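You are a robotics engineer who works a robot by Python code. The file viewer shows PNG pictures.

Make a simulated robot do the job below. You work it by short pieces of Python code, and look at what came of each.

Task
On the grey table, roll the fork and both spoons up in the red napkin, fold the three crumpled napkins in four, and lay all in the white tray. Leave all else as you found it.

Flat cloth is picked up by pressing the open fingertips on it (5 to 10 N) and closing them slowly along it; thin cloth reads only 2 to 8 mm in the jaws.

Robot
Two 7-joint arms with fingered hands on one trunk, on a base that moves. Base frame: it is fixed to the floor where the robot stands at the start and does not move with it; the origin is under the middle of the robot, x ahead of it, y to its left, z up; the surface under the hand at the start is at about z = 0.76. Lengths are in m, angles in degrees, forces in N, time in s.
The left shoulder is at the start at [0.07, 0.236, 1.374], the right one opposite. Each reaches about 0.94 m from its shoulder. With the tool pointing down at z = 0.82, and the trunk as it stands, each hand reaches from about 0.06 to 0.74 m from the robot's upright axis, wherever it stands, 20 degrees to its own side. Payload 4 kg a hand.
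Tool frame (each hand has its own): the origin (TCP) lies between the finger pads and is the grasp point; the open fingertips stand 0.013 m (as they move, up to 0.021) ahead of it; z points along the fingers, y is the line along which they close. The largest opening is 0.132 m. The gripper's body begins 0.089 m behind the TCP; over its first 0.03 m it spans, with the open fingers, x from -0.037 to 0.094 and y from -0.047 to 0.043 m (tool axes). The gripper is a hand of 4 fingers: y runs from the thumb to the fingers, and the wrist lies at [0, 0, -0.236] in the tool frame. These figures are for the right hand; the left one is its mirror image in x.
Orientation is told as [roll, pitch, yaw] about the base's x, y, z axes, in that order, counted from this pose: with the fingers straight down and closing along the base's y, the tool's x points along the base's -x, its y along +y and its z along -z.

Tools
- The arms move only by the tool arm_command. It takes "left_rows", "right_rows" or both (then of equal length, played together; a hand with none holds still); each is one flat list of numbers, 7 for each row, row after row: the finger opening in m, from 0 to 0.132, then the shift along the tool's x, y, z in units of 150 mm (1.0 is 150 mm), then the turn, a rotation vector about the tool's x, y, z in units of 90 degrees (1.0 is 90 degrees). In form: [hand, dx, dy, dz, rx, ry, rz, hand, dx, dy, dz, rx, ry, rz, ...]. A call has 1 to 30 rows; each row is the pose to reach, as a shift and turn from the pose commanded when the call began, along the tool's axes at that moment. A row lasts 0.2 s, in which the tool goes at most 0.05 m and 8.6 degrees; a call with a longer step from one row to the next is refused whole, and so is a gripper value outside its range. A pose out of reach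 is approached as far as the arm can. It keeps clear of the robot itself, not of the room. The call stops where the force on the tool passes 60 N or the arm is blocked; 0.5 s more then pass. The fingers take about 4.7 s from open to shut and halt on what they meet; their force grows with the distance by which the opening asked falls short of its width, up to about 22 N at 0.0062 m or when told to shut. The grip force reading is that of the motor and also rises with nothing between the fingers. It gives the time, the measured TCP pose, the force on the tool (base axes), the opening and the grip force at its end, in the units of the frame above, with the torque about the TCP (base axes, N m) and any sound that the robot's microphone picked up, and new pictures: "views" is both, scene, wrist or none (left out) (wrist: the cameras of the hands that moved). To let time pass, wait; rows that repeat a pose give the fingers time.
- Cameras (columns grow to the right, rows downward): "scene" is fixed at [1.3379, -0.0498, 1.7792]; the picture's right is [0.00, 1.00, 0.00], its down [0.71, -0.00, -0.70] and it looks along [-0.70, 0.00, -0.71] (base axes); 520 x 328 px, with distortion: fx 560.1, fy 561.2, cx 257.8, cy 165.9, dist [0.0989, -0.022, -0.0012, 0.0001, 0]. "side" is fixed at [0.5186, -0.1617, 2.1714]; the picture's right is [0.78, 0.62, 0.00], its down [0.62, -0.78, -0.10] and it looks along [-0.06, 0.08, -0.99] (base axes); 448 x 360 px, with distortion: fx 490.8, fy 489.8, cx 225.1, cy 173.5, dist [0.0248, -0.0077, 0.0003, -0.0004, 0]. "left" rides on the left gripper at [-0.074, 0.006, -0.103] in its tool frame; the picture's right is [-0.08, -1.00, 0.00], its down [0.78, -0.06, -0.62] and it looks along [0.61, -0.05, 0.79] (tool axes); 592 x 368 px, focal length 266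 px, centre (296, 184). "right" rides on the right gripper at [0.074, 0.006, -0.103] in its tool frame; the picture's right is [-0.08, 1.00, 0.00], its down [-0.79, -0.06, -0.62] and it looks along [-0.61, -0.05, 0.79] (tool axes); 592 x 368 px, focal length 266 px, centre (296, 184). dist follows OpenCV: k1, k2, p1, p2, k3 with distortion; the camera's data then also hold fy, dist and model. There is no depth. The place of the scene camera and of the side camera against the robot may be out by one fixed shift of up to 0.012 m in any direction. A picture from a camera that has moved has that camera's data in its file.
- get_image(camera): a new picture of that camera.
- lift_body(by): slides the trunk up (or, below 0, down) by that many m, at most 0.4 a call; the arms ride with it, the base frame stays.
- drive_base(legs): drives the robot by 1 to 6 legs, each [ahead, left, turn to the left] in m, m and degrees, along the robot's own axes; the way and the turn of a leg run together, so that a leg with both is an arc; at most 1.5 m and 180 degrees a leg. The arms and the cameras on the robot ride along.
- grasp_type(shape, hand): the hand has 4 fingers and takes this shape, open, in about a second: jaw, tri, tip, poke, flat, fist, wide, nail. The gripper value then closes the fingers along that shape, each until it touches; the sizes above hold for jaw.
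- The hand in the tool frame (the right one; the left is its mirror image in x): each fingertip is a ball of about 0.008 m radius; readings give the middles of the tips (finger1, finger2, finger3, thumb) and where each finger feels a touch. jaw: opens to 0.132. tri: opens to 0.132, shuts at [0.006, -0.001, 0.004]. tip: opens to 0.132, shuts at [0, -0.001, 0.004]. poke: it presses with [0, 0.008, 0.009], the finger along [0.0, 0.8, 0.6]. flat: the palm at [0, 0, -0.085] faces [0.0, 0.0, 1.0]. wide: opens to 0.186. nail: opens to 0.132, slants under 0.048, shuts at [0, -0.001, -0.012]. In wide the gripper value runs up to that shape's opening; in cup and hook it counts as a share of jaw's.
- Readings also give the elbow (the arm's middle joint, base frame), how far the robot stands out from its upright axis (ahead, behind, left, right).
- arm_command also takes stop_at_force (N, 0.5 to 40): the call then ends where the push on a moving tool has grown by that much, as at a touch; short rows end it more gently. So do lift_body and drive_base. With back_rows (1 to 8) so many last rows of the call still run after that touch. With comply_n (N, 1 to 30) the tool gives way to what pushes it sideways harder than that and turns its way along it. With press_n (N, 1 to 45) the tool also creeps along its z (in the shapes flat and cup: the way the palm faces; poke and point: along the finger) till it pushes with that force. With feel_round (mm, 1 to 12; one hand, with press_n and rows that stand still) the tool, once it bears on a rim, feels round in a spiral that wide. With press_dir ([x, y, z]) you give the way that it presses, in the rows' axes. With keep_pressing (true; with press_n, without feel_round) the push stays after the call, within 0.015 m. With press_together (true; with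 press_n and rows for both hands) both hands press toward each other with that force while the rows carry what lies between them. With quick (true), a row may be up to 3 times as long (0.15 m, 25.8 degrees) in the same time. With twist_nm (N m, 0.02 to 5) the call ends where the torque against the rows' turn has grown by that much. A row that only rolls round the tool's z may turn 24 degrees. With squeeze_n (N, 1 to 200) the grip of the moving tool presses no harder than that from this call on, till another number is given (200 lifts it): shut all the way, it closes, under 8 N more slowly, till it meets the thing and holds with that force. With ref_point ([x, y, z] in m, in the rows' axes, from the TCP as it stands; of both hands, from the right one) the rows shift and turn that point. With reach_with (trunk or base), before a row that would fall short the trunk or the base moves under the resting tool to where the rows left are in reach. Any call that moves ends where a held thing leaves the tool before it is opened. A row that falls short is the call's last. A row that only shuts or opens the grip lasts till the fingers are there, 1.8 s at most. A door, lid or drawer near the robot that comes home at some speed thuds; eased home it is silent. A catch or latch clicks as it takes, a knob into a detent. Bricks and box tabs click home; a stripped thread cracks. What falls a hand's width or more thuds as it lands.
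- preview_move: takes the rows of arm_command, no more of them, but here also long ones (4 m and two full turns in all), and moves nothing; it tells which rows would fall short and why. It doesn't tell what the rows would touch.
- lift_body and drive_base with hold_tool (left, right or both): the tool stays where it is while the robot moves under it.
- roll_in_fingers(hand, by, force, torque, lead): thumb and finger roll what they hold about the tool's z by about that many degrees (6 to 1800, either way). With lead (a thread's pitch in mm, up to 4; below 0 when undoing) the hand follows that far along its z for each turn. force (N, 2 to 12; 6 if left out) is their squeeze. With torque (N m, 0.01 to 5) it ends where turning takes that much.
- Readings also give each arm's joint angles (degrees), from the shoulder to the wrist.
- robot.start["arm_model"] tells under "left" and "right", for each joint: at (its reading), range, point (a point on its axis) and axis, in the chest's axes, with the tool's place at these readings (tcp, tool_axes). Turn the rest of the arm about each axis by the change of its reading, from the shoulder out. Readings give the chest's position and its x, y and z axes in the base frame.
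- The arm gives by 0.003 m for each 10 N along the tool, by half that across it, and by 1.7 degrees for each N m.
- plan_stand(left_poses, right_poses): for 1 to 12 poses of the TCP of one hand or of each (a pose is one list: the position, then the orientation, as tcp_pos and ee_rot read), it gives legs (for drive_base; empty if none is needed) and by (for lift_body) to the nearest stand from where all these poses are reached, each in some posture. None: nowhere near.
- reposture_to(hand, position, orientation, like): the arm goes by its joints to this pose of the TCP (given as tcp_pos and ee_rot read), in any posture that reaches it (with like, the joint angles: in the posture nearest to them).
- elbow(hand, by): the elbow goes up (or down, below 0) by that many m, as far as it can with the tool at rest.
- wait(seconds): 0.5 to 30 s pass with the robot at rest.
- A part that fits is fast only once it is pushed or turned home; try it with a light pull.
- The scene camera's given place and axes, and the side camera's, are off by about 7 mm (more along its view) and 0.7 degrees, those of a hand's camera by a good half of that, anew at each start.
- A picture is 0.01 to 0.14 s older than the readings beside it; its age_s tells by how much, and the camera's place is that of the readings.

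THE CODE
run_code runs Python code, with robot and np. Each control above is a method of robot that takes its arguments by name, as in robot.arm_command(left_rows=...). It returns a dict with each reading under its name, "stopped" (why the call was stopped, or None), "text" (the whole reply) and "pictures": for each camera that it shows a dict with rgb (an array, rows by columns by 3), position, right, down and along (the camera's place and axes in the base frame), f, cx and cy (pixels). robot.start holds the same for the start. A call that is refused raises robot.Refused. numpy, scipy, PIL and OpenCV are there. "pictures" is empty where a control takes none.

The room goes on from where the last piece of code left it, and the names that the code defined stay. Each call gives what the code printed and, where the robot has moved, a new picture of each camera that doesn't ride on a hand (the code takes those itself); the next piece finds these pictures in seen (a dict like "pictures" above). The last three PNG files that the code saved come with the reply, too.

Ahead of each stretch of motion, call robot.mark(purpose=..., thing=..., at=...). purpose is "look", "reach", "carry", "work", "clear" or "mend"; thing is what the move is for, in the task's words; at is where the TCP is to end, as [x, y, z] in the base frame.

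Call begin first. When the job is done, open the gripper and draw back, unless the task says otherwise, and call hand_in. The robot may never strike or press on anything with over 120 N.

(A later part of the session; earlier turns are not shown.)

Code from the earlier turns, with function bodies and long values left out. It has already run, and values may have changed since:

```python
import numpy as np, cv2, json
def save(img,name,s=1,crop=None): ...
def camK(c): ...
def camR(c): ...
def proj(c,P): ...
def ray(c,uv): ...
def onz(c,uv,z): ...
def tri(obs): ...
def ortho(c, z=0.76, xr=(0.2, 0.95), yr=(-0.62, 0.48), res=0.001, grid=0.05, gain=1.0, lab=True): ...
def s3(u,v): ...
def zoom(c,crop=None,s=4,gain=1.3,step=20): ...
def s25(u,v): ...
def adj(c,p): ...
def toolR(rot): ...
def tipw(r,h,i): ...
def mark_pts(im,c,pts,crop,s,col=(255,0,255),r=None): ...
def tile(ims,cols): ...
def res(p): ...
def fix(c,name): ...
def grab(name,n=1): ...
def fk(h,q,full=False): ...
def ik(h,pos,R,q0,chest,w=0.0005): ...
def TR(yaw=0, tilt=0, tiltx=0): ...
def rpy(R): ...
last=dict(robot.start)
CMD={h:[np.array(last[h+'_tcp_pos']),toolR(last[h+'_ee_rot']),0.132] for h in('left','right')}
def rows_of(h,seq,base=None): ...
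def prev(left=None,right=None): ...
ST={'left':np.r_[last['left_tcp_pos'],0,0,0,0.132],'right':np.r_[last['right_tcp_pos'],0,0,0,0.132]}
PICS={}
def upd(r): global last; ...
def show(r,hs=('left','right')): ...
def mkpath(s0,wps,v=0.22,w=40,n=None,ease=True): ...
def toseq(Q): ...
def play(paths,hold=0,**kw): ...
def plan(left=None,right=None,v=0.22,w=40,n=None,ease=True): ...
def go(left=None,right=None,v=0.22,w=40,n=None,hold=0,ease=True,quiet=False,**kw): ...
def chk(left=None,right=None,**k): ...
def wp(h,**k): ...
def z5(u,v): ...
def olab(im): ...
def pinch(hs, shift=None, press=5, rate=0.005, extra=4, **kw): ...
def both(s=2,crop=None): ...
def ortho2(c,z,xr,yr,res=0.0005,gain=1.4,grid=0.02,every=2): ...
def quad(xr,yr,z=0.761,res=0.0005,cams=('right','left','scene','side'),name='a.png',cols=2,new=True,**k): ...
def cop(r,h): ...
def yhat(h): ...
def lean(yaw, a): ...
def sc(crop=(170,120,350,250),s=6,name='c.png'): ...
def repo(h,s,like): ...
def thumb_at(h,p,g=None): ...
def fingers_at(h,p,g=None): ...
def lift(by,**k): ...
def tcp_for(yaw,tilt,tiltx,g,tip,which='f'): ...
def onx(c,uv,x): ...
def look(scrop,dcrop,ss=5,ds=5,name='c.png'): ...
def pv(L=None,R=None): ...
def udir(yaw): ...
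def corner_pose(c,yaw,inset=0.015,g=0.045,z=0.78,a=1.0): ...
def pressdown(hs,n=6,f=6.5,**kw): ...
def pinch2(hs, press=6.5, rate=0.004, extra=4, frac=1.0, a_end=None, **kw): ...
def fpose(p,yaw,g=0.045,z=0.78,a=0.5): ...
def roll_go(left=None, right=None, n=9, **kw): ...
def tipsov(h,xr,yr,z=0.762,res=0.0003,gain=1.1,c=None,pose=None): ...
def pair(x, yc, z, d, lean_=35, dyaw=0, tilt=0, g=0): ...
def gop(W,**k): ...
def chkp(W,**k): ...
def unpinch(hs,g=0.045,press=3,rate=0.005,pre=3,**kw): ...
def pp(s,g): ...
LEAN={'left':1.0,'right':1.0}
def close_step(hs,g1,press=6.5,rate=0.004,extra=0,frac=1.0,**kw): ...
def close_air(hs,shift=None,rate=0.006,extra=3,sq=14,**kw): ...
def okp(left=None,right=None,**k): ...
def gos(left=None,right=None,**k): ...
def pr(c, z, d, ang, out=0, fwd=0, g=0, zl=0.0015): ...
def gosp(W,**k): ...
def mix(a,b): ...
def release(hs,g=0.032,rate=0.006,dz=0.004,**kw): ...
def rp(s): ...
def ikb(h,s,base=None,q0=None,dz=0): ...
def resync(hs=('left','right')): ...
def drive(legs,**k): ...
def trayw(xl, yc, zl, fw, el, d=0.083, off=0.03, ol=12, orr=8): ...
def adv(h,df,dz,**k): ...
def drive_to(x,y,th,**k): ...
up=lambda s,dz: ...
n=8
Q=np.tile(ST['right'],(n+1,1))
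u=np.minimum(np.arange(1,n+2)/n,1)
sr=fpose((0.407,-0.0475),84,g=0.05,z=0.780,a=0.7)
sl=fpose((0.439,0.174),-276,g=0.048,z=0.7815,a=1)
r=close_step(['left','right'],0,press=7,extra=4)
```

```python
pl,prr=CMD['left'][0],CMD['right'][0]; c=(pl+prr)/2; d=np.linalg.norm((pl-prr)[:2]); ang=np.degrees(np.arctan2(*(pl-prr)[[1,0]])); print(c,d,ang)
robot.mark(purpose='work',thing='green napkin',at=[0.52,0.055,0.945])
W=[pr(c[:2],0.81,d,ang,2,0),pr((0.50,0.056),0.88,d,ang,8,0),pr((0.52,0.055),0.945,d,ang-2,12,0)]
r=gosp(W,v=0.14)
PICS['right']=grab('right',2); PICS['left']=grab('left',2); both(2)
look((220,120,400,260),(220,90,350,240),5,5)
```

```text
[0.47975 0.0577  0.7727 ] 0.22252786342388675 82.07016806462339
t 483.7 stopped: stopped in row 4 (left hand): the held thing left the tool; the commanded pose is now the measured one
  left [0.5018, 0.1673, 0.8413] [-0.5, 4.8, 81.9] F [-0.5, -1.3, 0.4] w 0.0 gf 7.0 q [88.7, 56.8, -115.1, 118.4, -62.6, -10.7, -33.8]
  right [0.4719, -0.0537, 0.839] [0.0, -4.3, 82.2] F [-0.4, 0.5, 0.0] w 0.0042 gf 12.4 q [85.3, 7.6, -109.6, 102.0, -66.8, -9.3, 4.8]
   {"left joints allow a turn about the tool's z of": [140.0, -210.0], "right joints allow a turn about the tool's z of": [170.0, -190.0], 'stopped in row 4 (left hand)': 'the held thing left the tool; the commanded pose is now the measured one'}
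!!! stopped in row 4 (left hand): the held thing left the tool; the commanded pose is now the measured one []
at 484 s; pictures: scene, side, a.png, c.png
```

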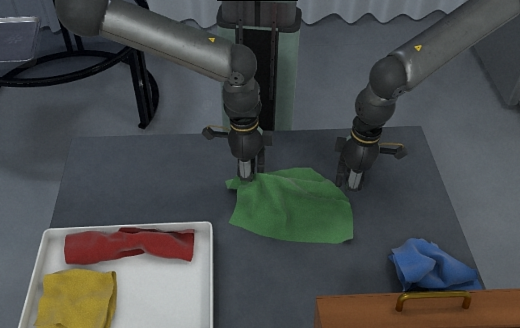

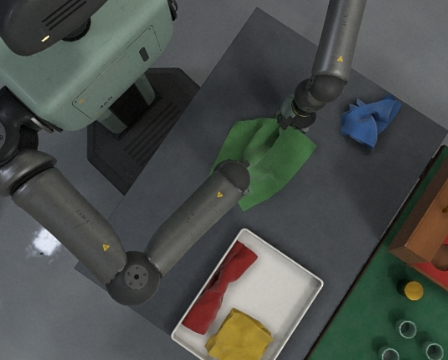

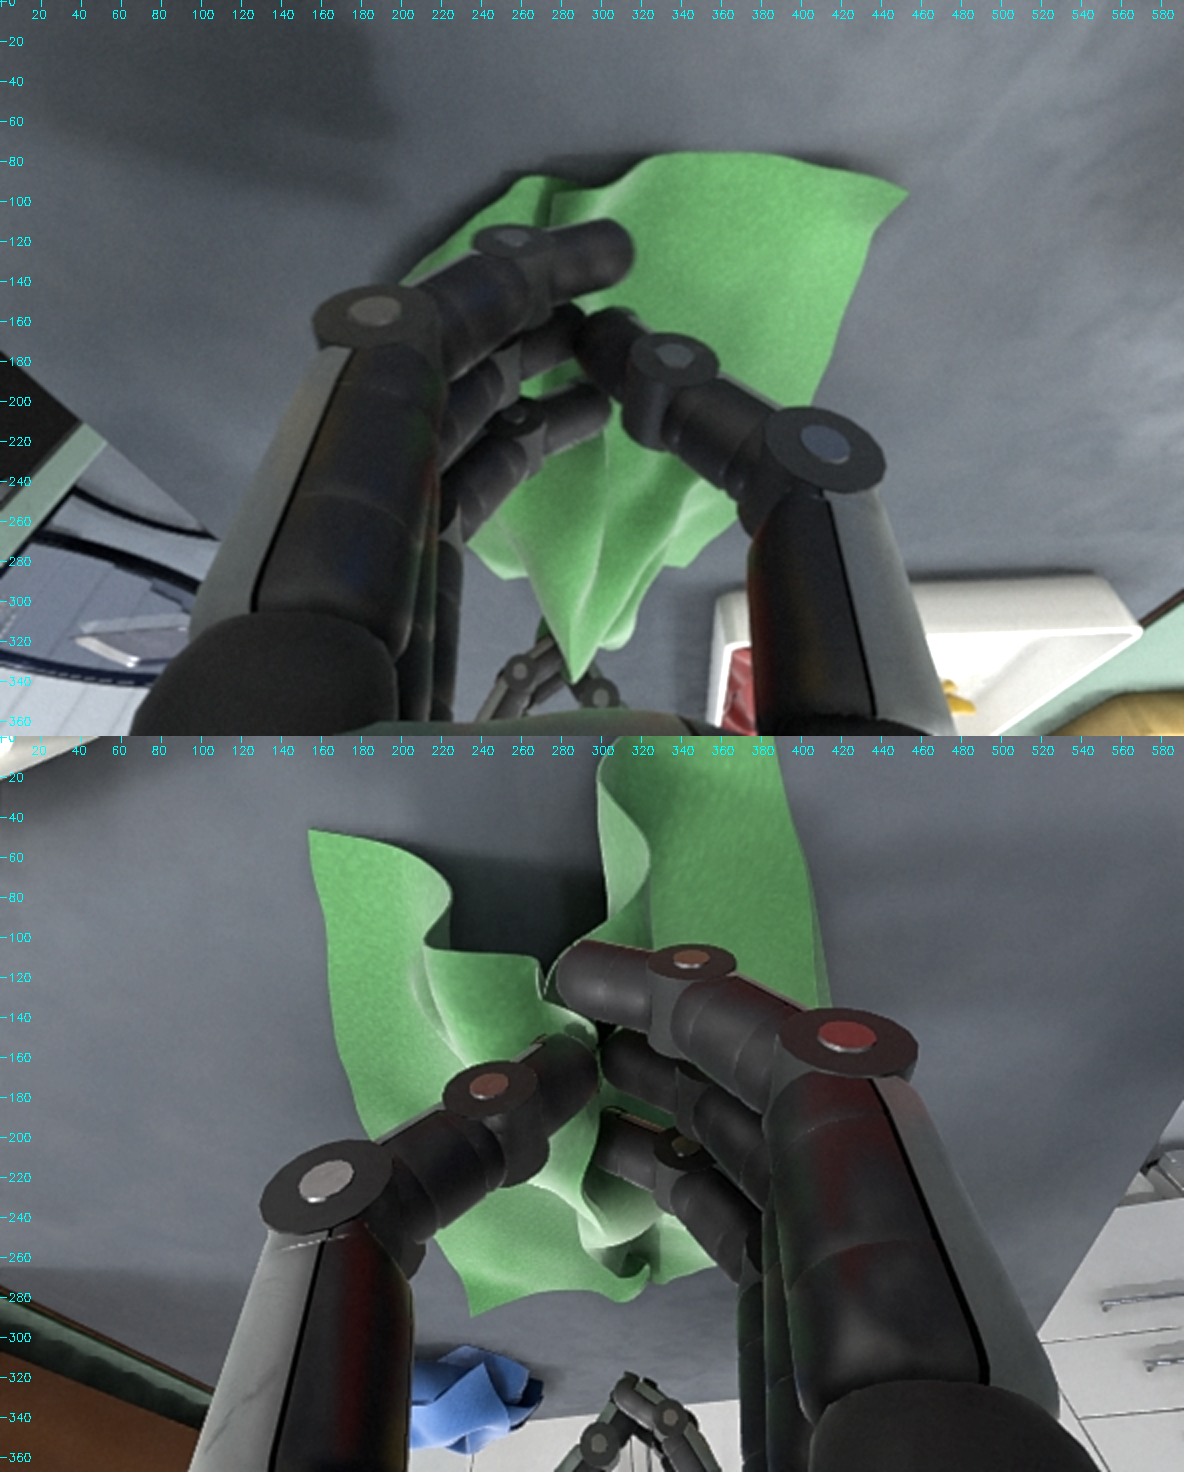

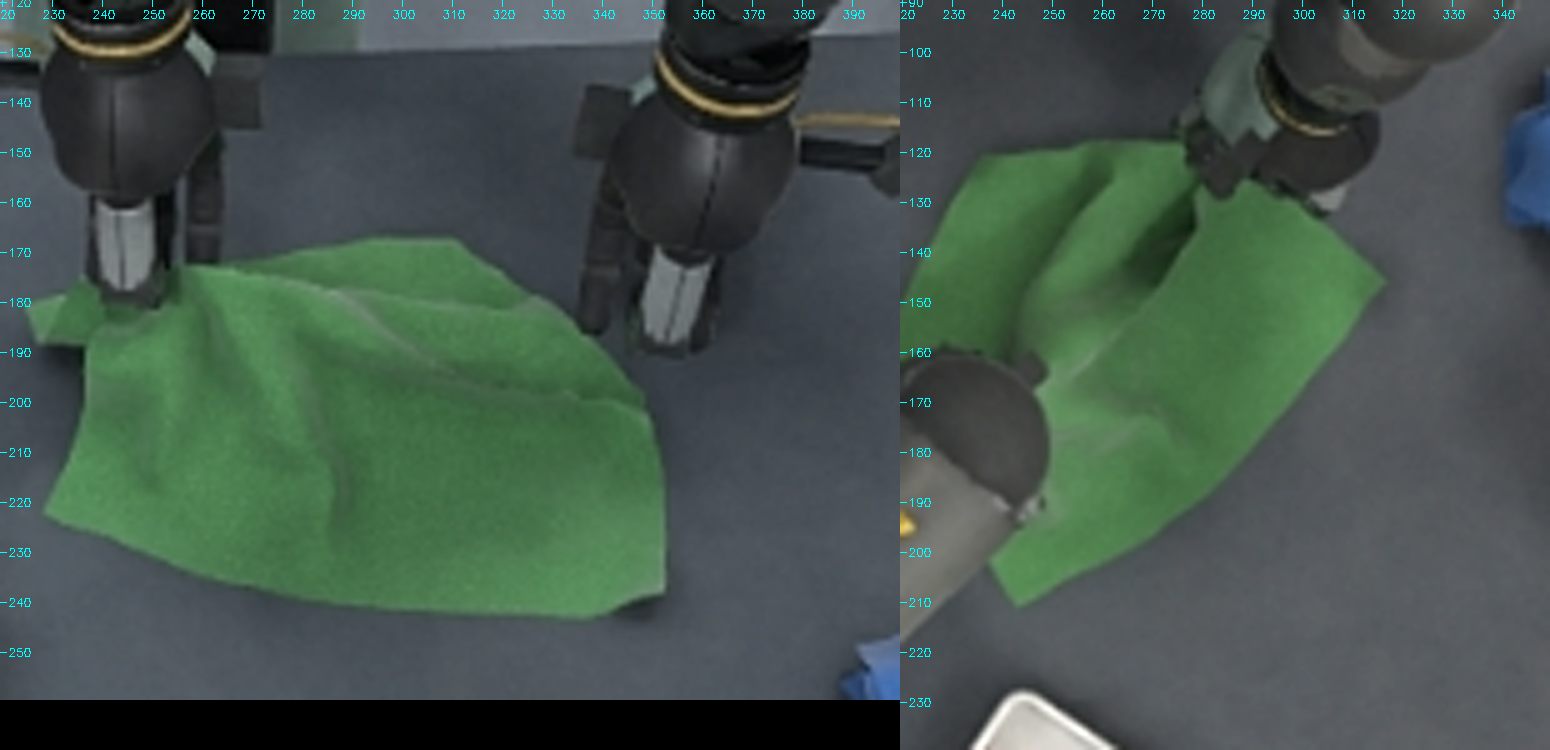

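```python
resync(); ST['left'][6]=0; print(ST)
robot.mark(purpose='mend',thing='green napkin',at=[0.475,0.15,0.825])
r=gos([wp('left',x=0.475,y=0.152,z=0.828,yaw=-275,tilt=0,tiltx=-2,g=0.052)],None,v=0.1,n=9)
quad((0.32,0.64),(-0.02,0.24),res=0.0004,cams=('left','right','scene','side'))
save(zoom(PICS['left'],(100,20,500,340),3,1.2),'b.png')
```

```text
{'left': array([ 5.01800000e-01,  1.67300000e-01,  8.41300000e-01, -2.78071443e+02,
        1.80504102e-01, -4.82254187e+00,  0.00000000e+00]), 'right': array([ 4.71900000e-01, -5.37000000e-02,  8.39000000e-01,  8.22216868e+01,
       -5.83039357e-01,  4.26036288e+00,  0.00000000e+00])}
t 486.1 stopped: None
  left [0.475, 0.1524, 0.8278] [0.1, 1.9, 84.8] F [-0.3, -1.4, 0.4] w 0.0517 gf 0.0 q [86.3, 52.7, -115.5, 121.4, -64.4, -15.7, -24.0]
   {"left joints allow a turn about the tool's z of": [150.0, -200.0]}
at 486 s; pictures: scene, side, a.png, b.png
```

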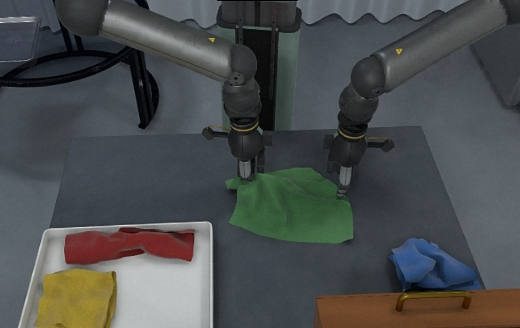

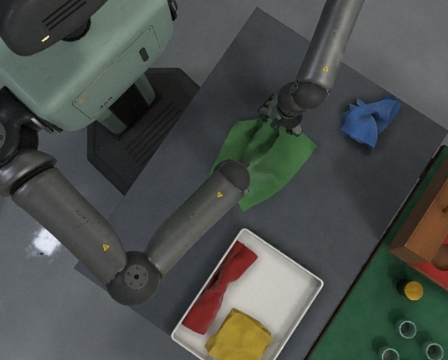

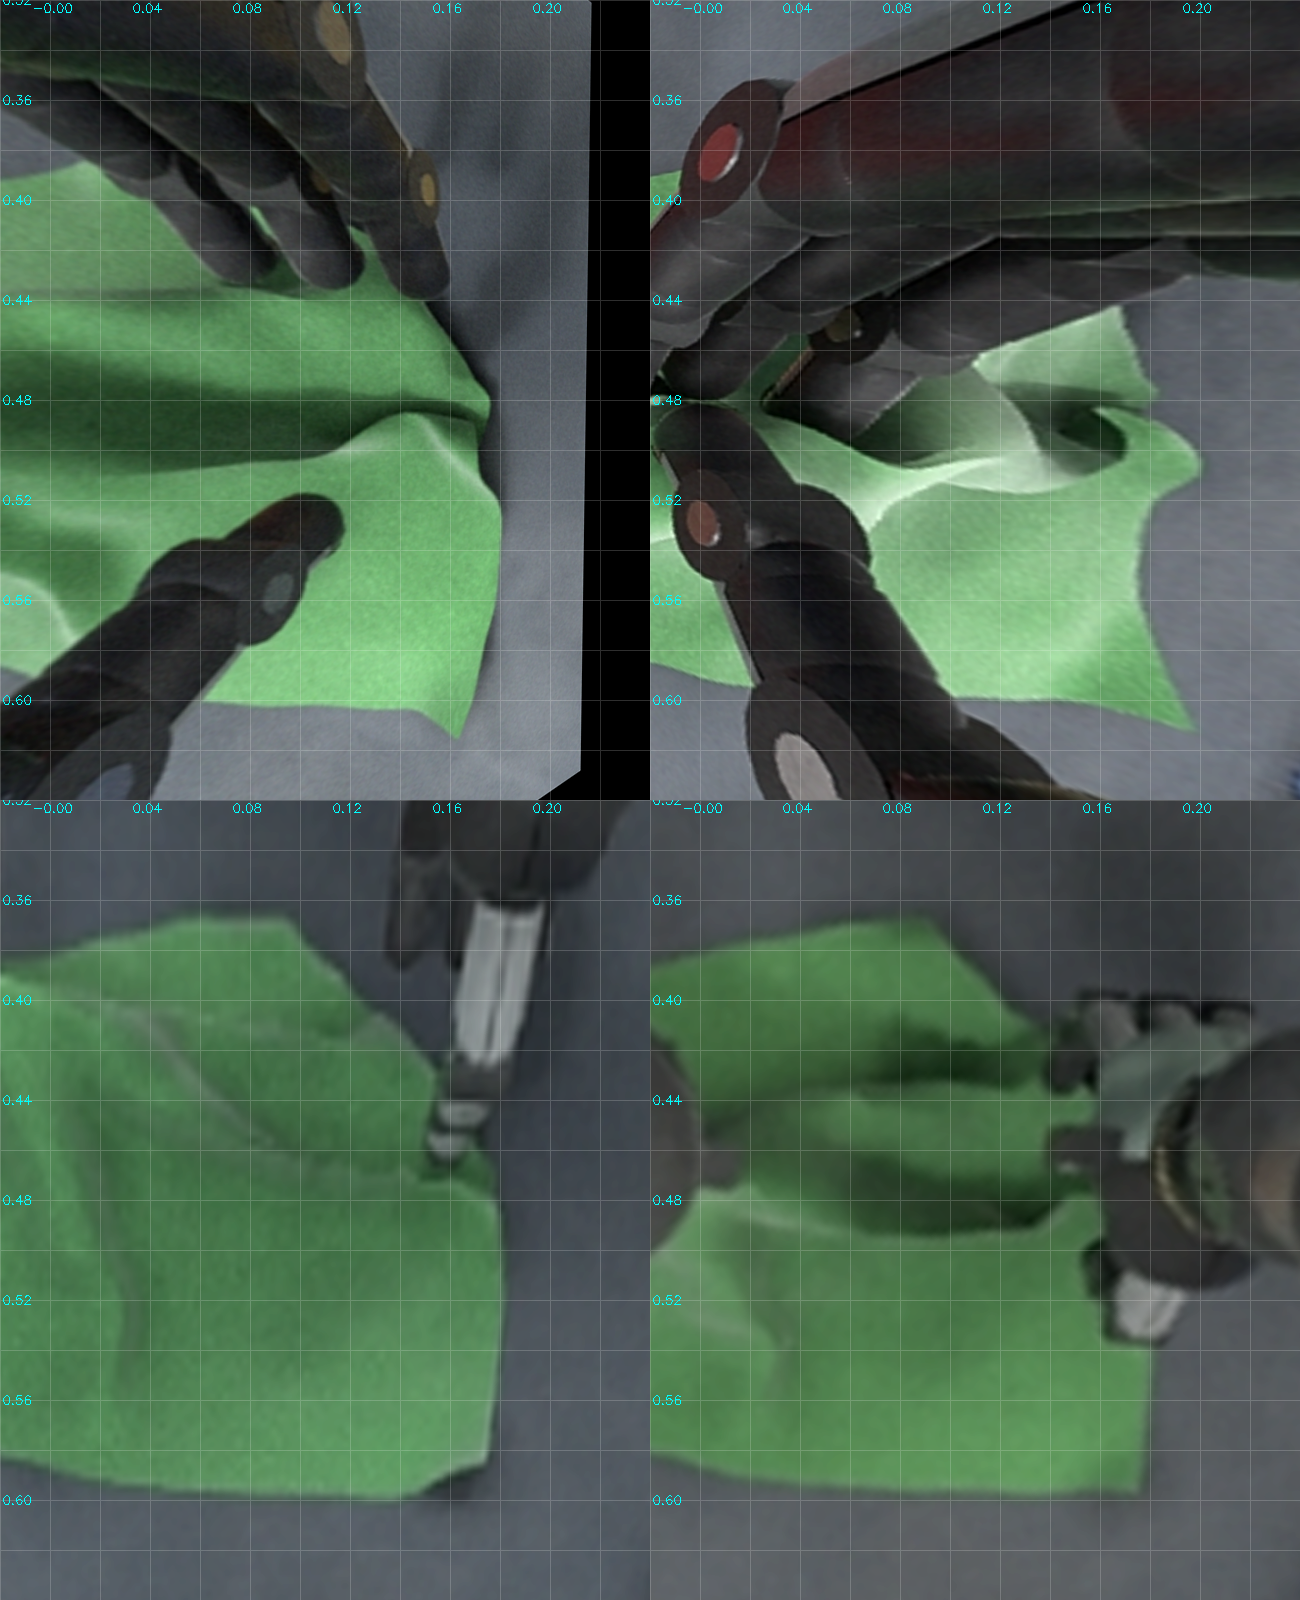

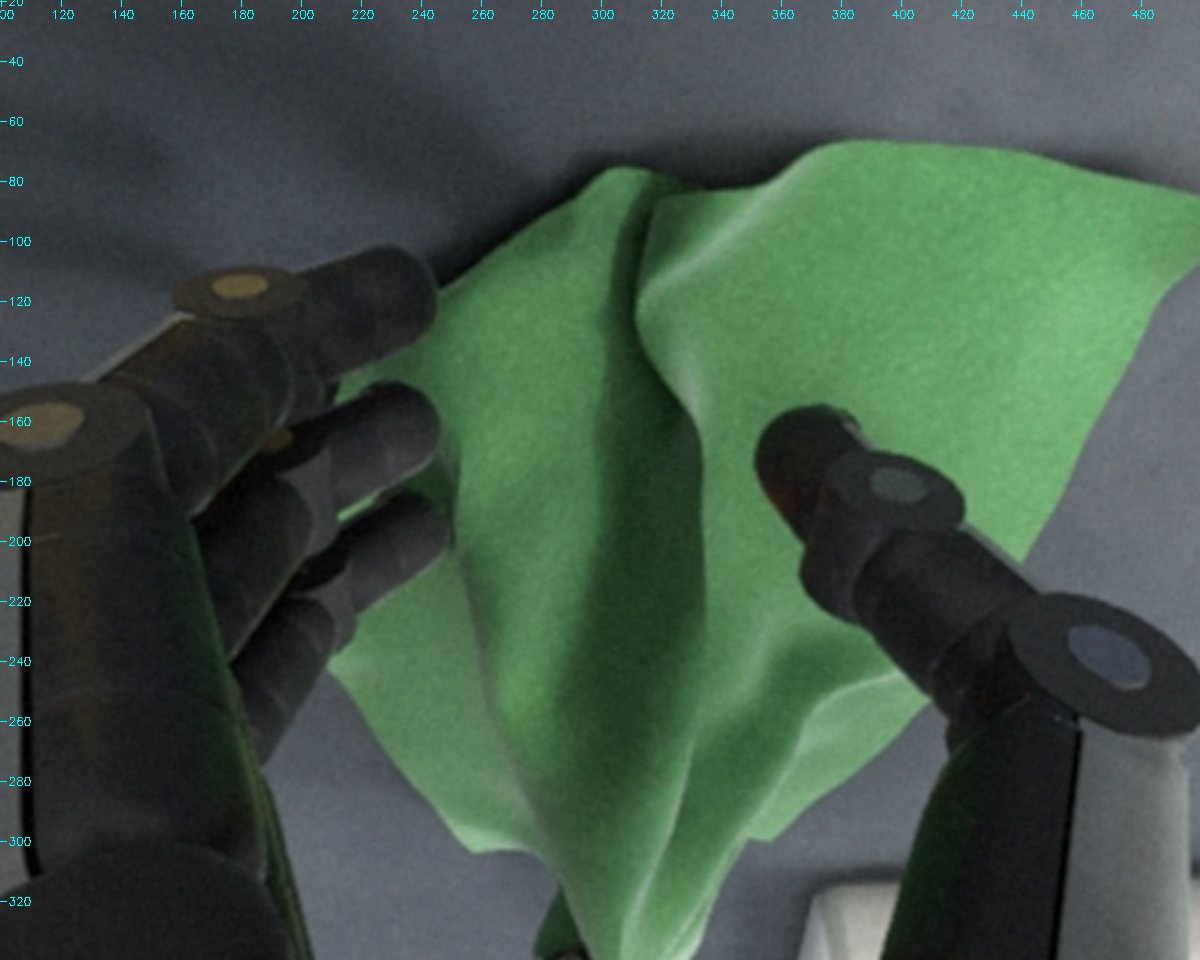

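```python
sl=fpose((0.470,0.127),-272,g=0.042,z=0.7785,a=0.7)
robot.mark(purpose='mend',thing='green napkin',at=[float(v) for v in sl[:3]])
r=gos([up(sl,0.022),sl],None,v=0.12,n=8)
n=10; Q=np.tile(ST['left'],(n+2,1)); Q[:,:3]=CMD['left'][0]; u=np.clip((np.arange(1,n+3)-1)/n,0,1)
Q[:,6]=0.042+0.052*u; Q[:,:2]+=u[:,None]*udir(-272)*0.026
r=play({'left':Q},press_n=4); show(r,['left'])
sl=fpose((0.424,0.127),-272,g=0.05,z=0.792,a=1)
r=gos([wp('left',z=0.788),sl],None,v=0.1,n=9)
quad((0.30,0.64),(-0.02,0.24),res=0.0004,cams=('left','right','scene','side'))
save(zoom(PICS['left'],(100,0,560,340),3,1.2),'b.png');print([tipw(last,'left',i).round(4) for i in range(4)])
```

```text
t 488.2 stopped: None
  left [0.4994, 0.1253, 0.7793] [0.3, -0.1, 88.1] F [-0.3, -1.6, 0.2] w 0.0418 gf 0.0 q [80.4, 43.3, -115.4, 110.2, -62.0, -17.2, -21.6]
   {"left joints allow a turn about the tool's z of": [160.0, -200.0]}
t 491.1 stopped: None
  left [0.4735, 0.1265, 0.7742] [0.8, 0.0, 88.2] F [0.8, -1.7, 2.7] w 0.0958 gf 0.1 q [78.9, 44.4, -115.8, 113.6, -61.8, -19.6, -19.8]
   {"left joints allow a turn about the tool's z of": [160.0, -200.0]}
t 493.5 stopped: None
  left [0.4572, 0.1253, 0.7912] [0.8, 0.0, 88.1] F [-0.1, -1.0, 0.2] w 0.0499 gf 0.0 q [80.1, 45.6, -115.2, 118.5, -64.3, -20.5, -16.2]
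   {"left joints allow a turn about the tool's z of": [160.0, -190.0]}
[array([0.4241, 0.1498, 0.7868]), array([0.425 , 0.1256, 0.7868]), array([0.4236, 0.1033, 0.786 ]), array([0.4908, 0.1248, 0.7878])]
at 493 s; pictures: scene, side, a.png, b.png
```

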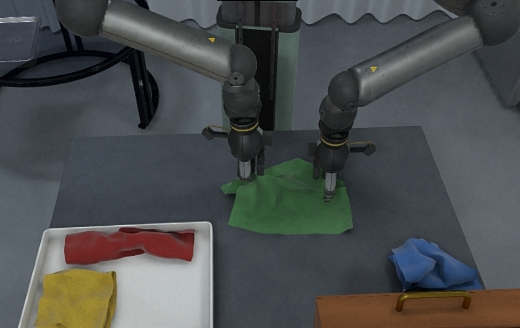

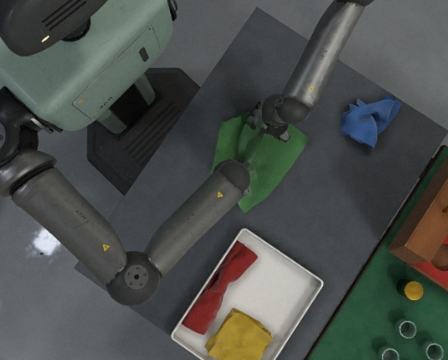

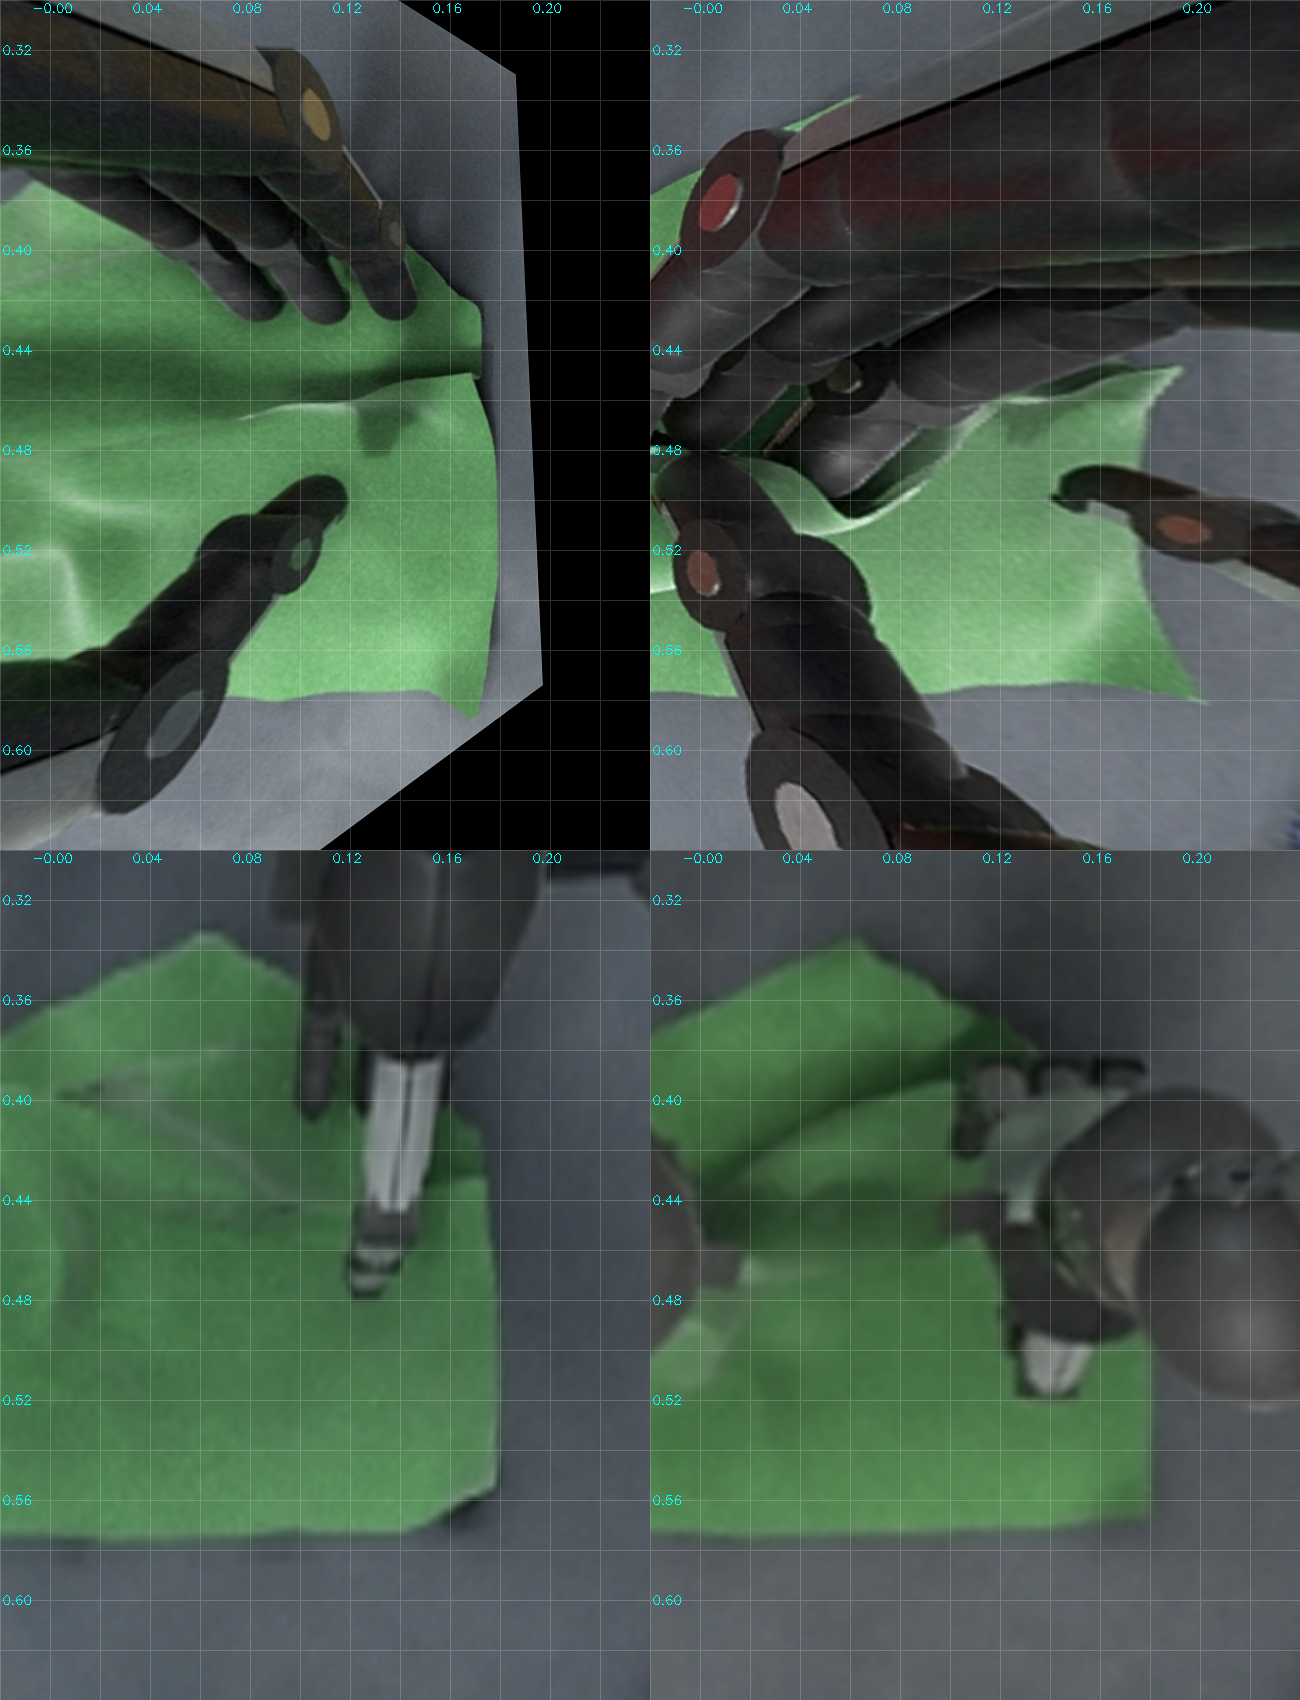

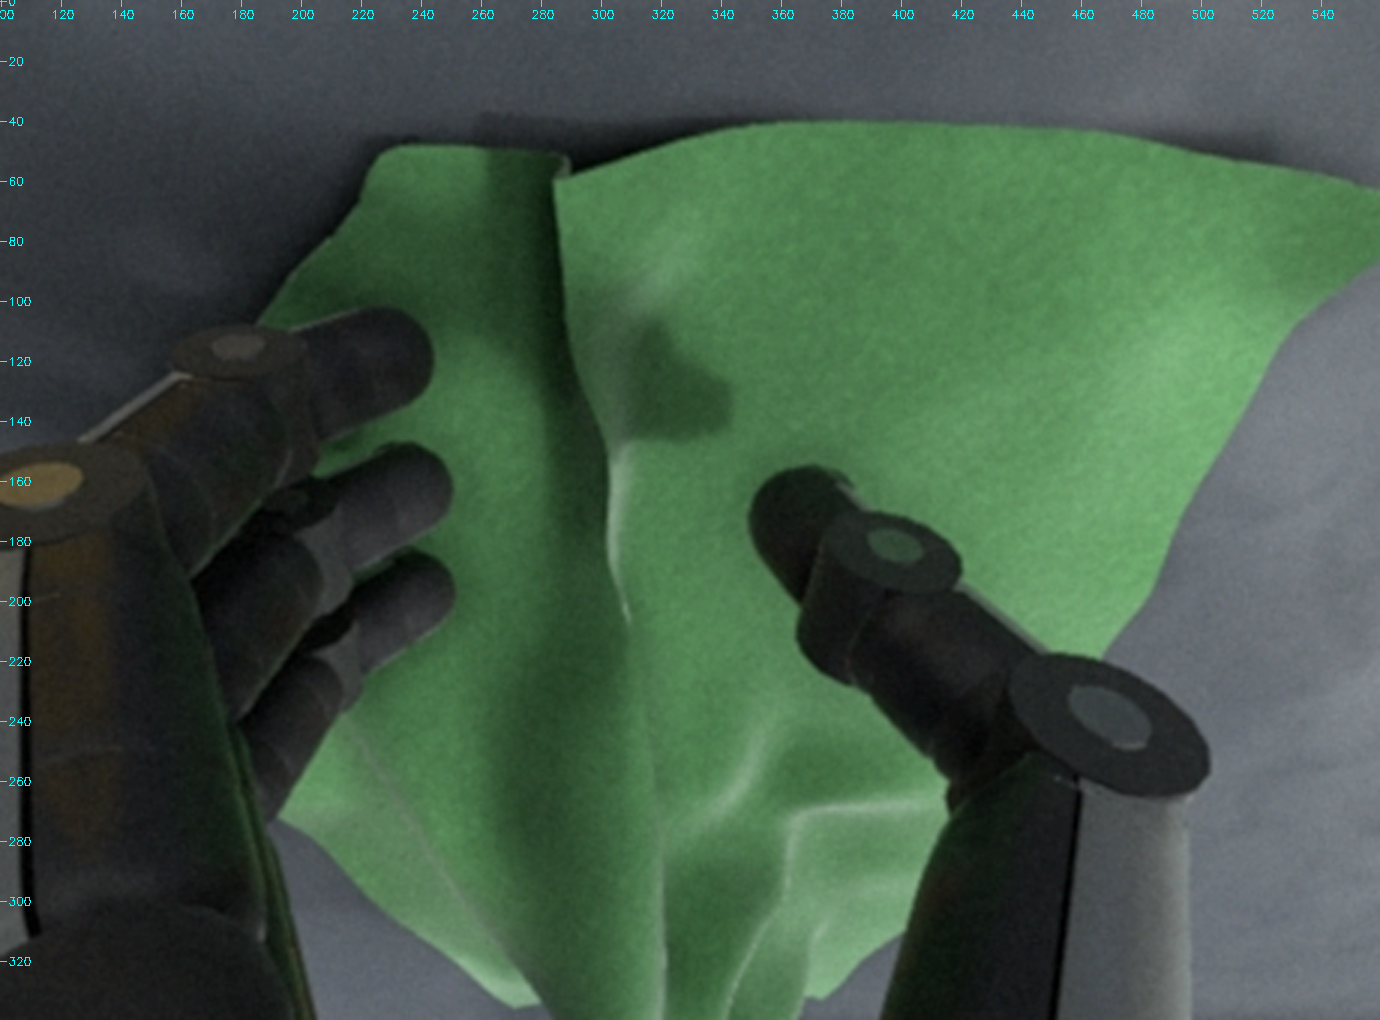

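```python
s=fpose((0.370,0.128),-308,g=0.034,z=0.808,a=0.5)
robot.mark(purpose='mend',thing='green napkin',at=[float(v) for v in s[:3]])
r=gos([wp('left',dz=0.014,dx=-0.015,dyaw=-8),s],None,v=0.12)
PICS['left']=grab('left',3)
s0=s.copy(); s0[2]=0.779
save(np.hstack([tipsov('left',(0.30,0.48),(0.02,0.2),pose=s0,z=0.768,res=0.00025),zoom(PICS['left'],(150,40,450,280),3,1.3)]),'a.png')
```

```text
t 495.3 stopped: None
  left [0.3892, 0.113, 0.8085] [0.6, 0.5, 51.9] F [-0.1, -1.1, 0.4] w 0.0333 gf 0.0 q [81.7, 43.5, -119.3, 130.7, -66.0, -26.3, -39.0]
   {"left joints allow a turn about the tool's z of": [140.0, -210.0]}
at 495 s; pictures: scene, side, a.png
```

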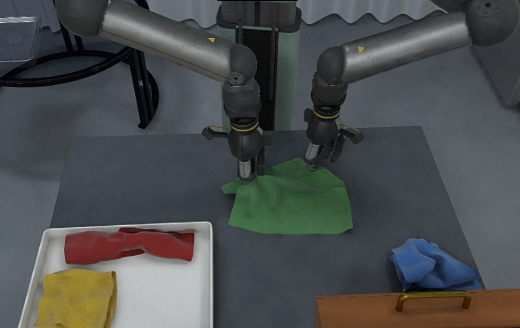

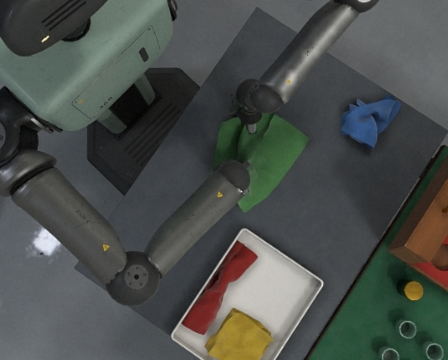

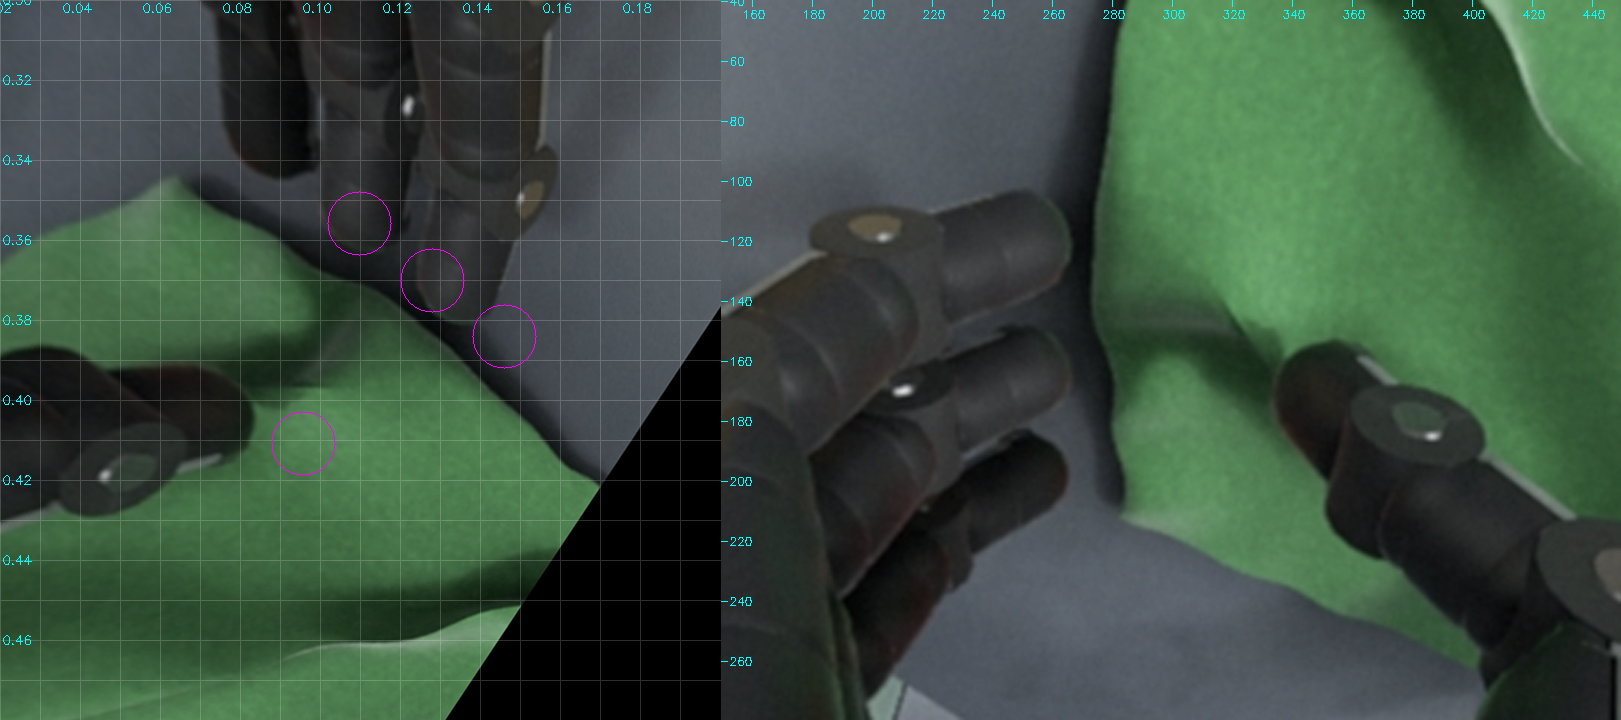

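```python
s=fpose((0.369,0.130),-308,g=0.031,z=0.7785,a=0.8)
r=gos([s],None,v=0.1)
u=udir(-308)
r=close_air(['left'],shift={'left':[-u[0]*0.004,-u[1]*0.004,0]},rate=0.005,extra=4,sq=14)
PICS['left']=grab('left',2); im1=zoom(PICS['left'],(120,20,480,300),2,1.3)
r=gos([wp('left',dz=0.03,dx=0.005),wp('left',x=0.425,y=0.118,z=0.872)],None,v=0.12)
PICS['left']=grab('left',2); PICS['right']=grab('right',2)
save(np.vstack([np.hstack([im1,zoom(PICS['left'],(120,20,480,300),2,1.3)]),np.hstack([zoom(PICS['right'],(200,88,560,368),2,1.2),np.zeros_like(im1)])]),'a.png')
look((220,120,400,260),(190,90,330,230),5,5)
```

```text
t 496.4 stopped: None
  left [0.3882, 0.1159, 0.7778] [0.6, -0.2, 52.0] F [0.1, -1.1, 0.1] w 0.0318 gf 0.0 q [77.6, 42.8, -120.5, 126.7, -62.8, -29.8, -42.7]
   {"left joints allow a turn about the tool's z of": [130.0, -220.0]}
t 499.9 stopped: None
  left [0.3898, 0.1127, 0.7791] [1.0, 0.2, 52.0] F [-0.3, -1.4, 0.1] w 0.0 gf 14.0 q [77.8, 42.3, -120.1, 126.3, -63.2, -28.6, -42.6]
   {'left_mean force': [-0.36, -1.18, 0.23], 'right_mean force': [-0.14, 0.59, 0.01], "left joints allow a turn about the tool's z of": [130.0, -220.0]}
t 501.2 stopped: stopped in row 5 (left hand): the held thing left the tool; the commanded pose is now the measured one
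  left [0.4063, 0.114, 0.8382] [0.7, -0.3, 51.9] F [0.0, -1.0, 0.2] w 0.0 gf 14.5 q [86.4, 43.8, -117.6, 132.3, -69.2, -21.6, -36.9]
   {"left joints allow a turn about the tool's z of": [140.0, -210.0], 'stopped in row 5 (left hand)': 'the held thing left the tool; the commanded pose is now the measured one'}
!!! stopped in row 5 (left hand): the held thing left the tool; the commanded pose is now the measured one []
at 501 s; pictures: scene, side, a.png, c.png
```

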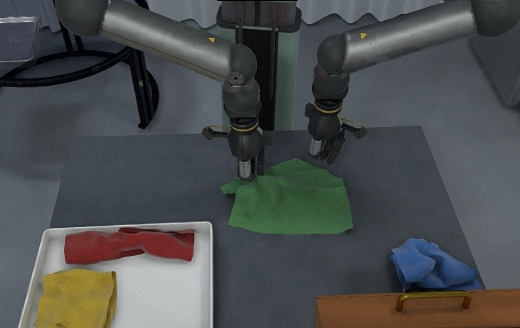

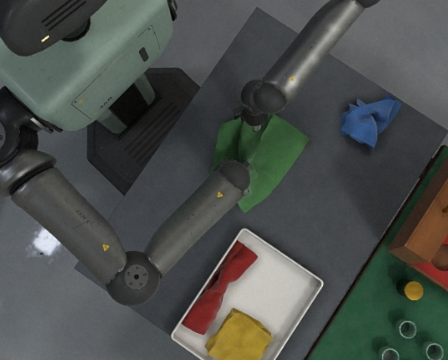

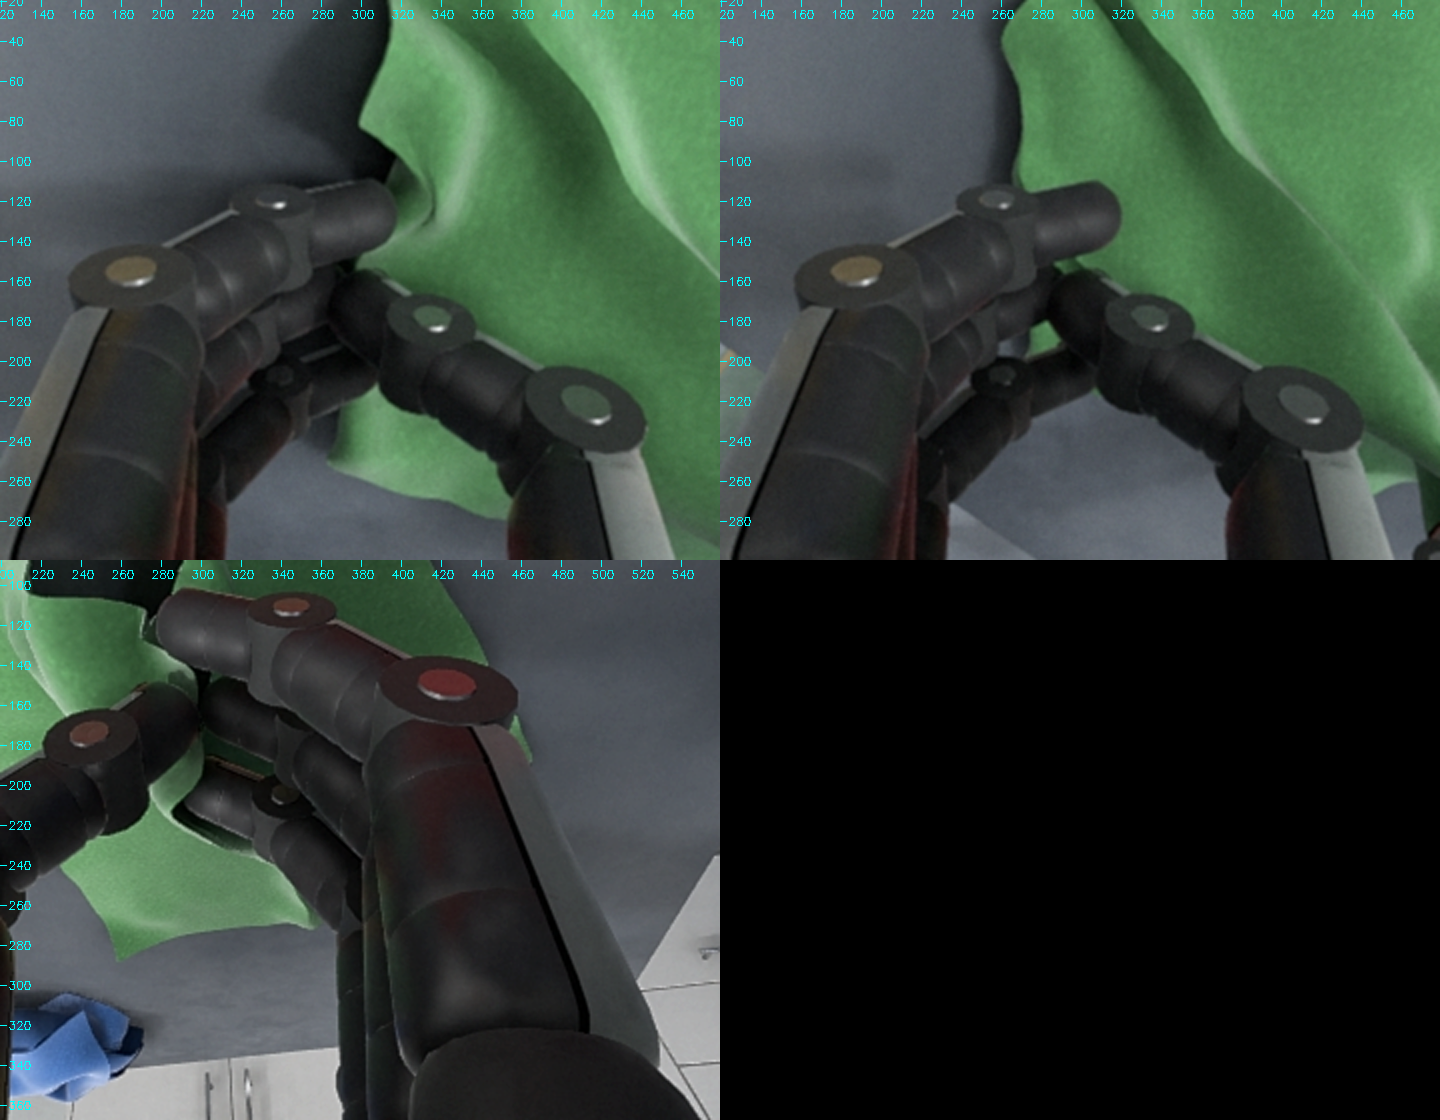

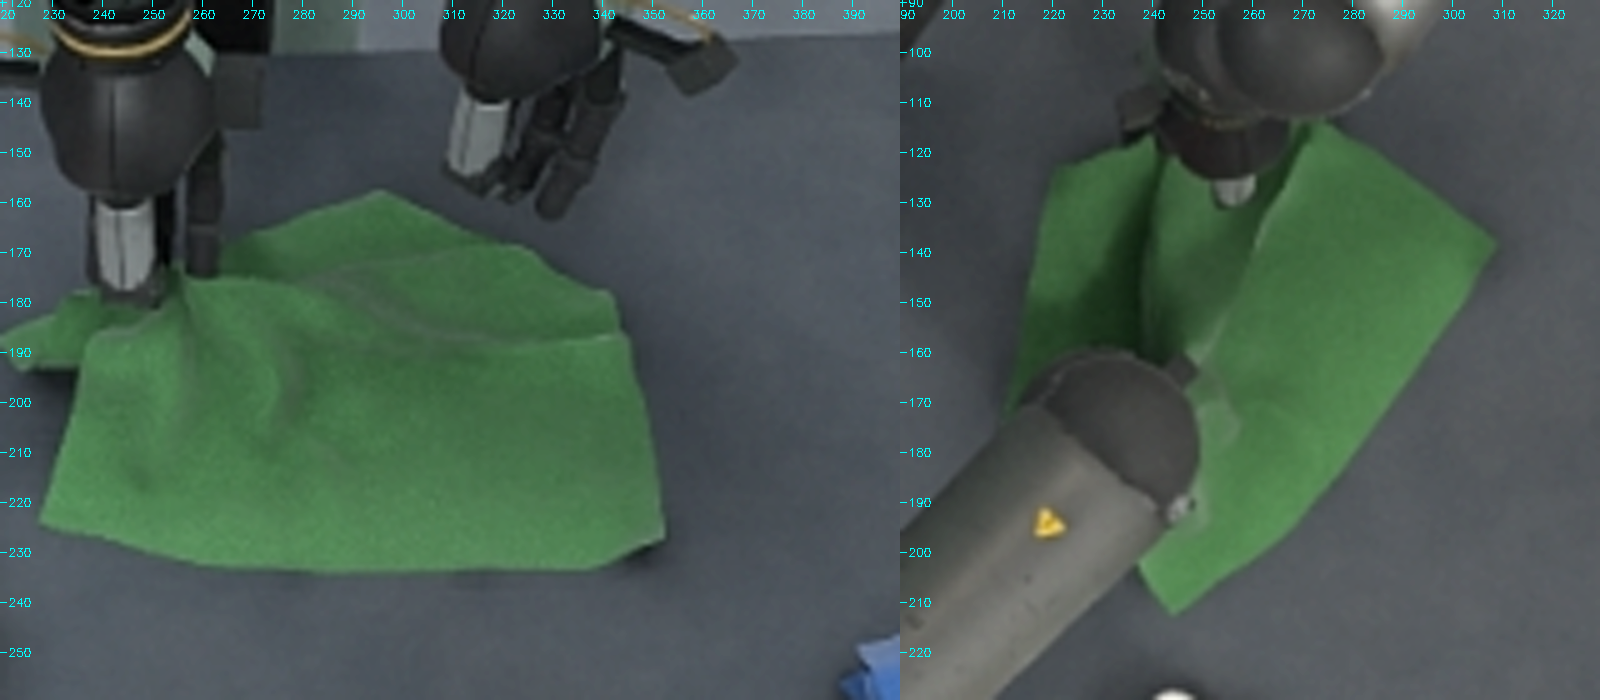

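```python
resync(['left']); ST['left'][6]=0
s=fpose((0.408,0.119),-272,g=0.05,z=0.797,a=0.3); s[5]+=1.2
robot.mark(purpose='mend',thing='green napkin',at=[float(v) for v in s[:3]])
r=gos([wp('left',x=0.43,y=0.118,z=0.825,yaw=-285,g=0.035),s],None,v=0.1,n=10)
PICS['left']=grab('left',3)
s0=s.copy(); s0[2]=0.779
save(np.hstack([tipsov('left',(0.36,0.60),(0.02,0.2),pose=s0,z=0.763,res=0.0003),zoom(PICS['left'],(160,10,560,276),3,1.3)]),'a.png')
```

```text
t 503.5 stopped: None
  left [0.4412, 0.1183, 0.7969] [0.6, -1.1, 88.1] F [-0.2, -1.3, 0.3] w 0.0499 gf 0.0 q [80.8, 43.6, -116.2, 121.4, -65.9, -22.0, -11.0]
   {"left joints allow a turn about the tool's z of": [170.0, -180.0]}
Traceback (most recent call last):
  File "code185", line 7, in <module>
    save(np.hstack([tipsov('left',(0.36,0.60),(0.02,0.2),pose=s0,z=0.763,res=0.0003),zoom(PICS['left'],(160,10,560,276),3,1.3)]),'a.png')
         ~~~~~~~~~^^^^^^^^^^^^^^^^^^^^^^^^^^^^^^^^^^^^^^^^^^^^^^^^^^^^^^^^^^^^^^^^^^^^^^^^^^^^^^^^^^^^^^^^^^^^^^^^^^^^^^^^^^^^^^
ValueError: all the input array dimensions except for the concatenation axis must match exactly, but along dimension 0, the array at index 0 has size 800 and the array at index 1 has size 798
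at 503 s; pictures: scene, side
```

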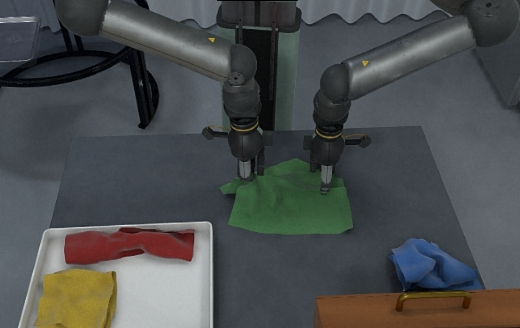

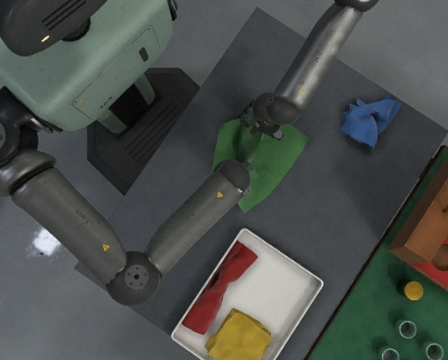

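```python
save(tile([tipsov('left',(0.36,0.60),(0.02,0.2),pose=s0,z=0.763,res=0.0003),zoom(PICS['left'],(160,10,560,276),3,1.3)],2),'a.png')
```

```text
at 503 s; pictures: none, as the robot has not moved
```

```python
im=tile([tipsov('left',(0.36,0.60),(0.02,0.2),pose=s0,z=0.763,res=0.0003),zoom(PICS['left'],(160,10,560,276),3,1.3)],2); print(im.shape)
save(im,'d.png')
```

```text
(800, 2400, 3)
at 503 s; pictures: none, as the robot has not moved
```

```python
save(tipsov('left',(0.36,0.60),(0.02,0.2),pose=s0,z=0.763,res=0.0003),'a.png'); save(zoom(PICS['left'],(160,10,560,276),3,1.3),'b.png')
```

```text
at 503 s; pictures: a.png, b.png
```

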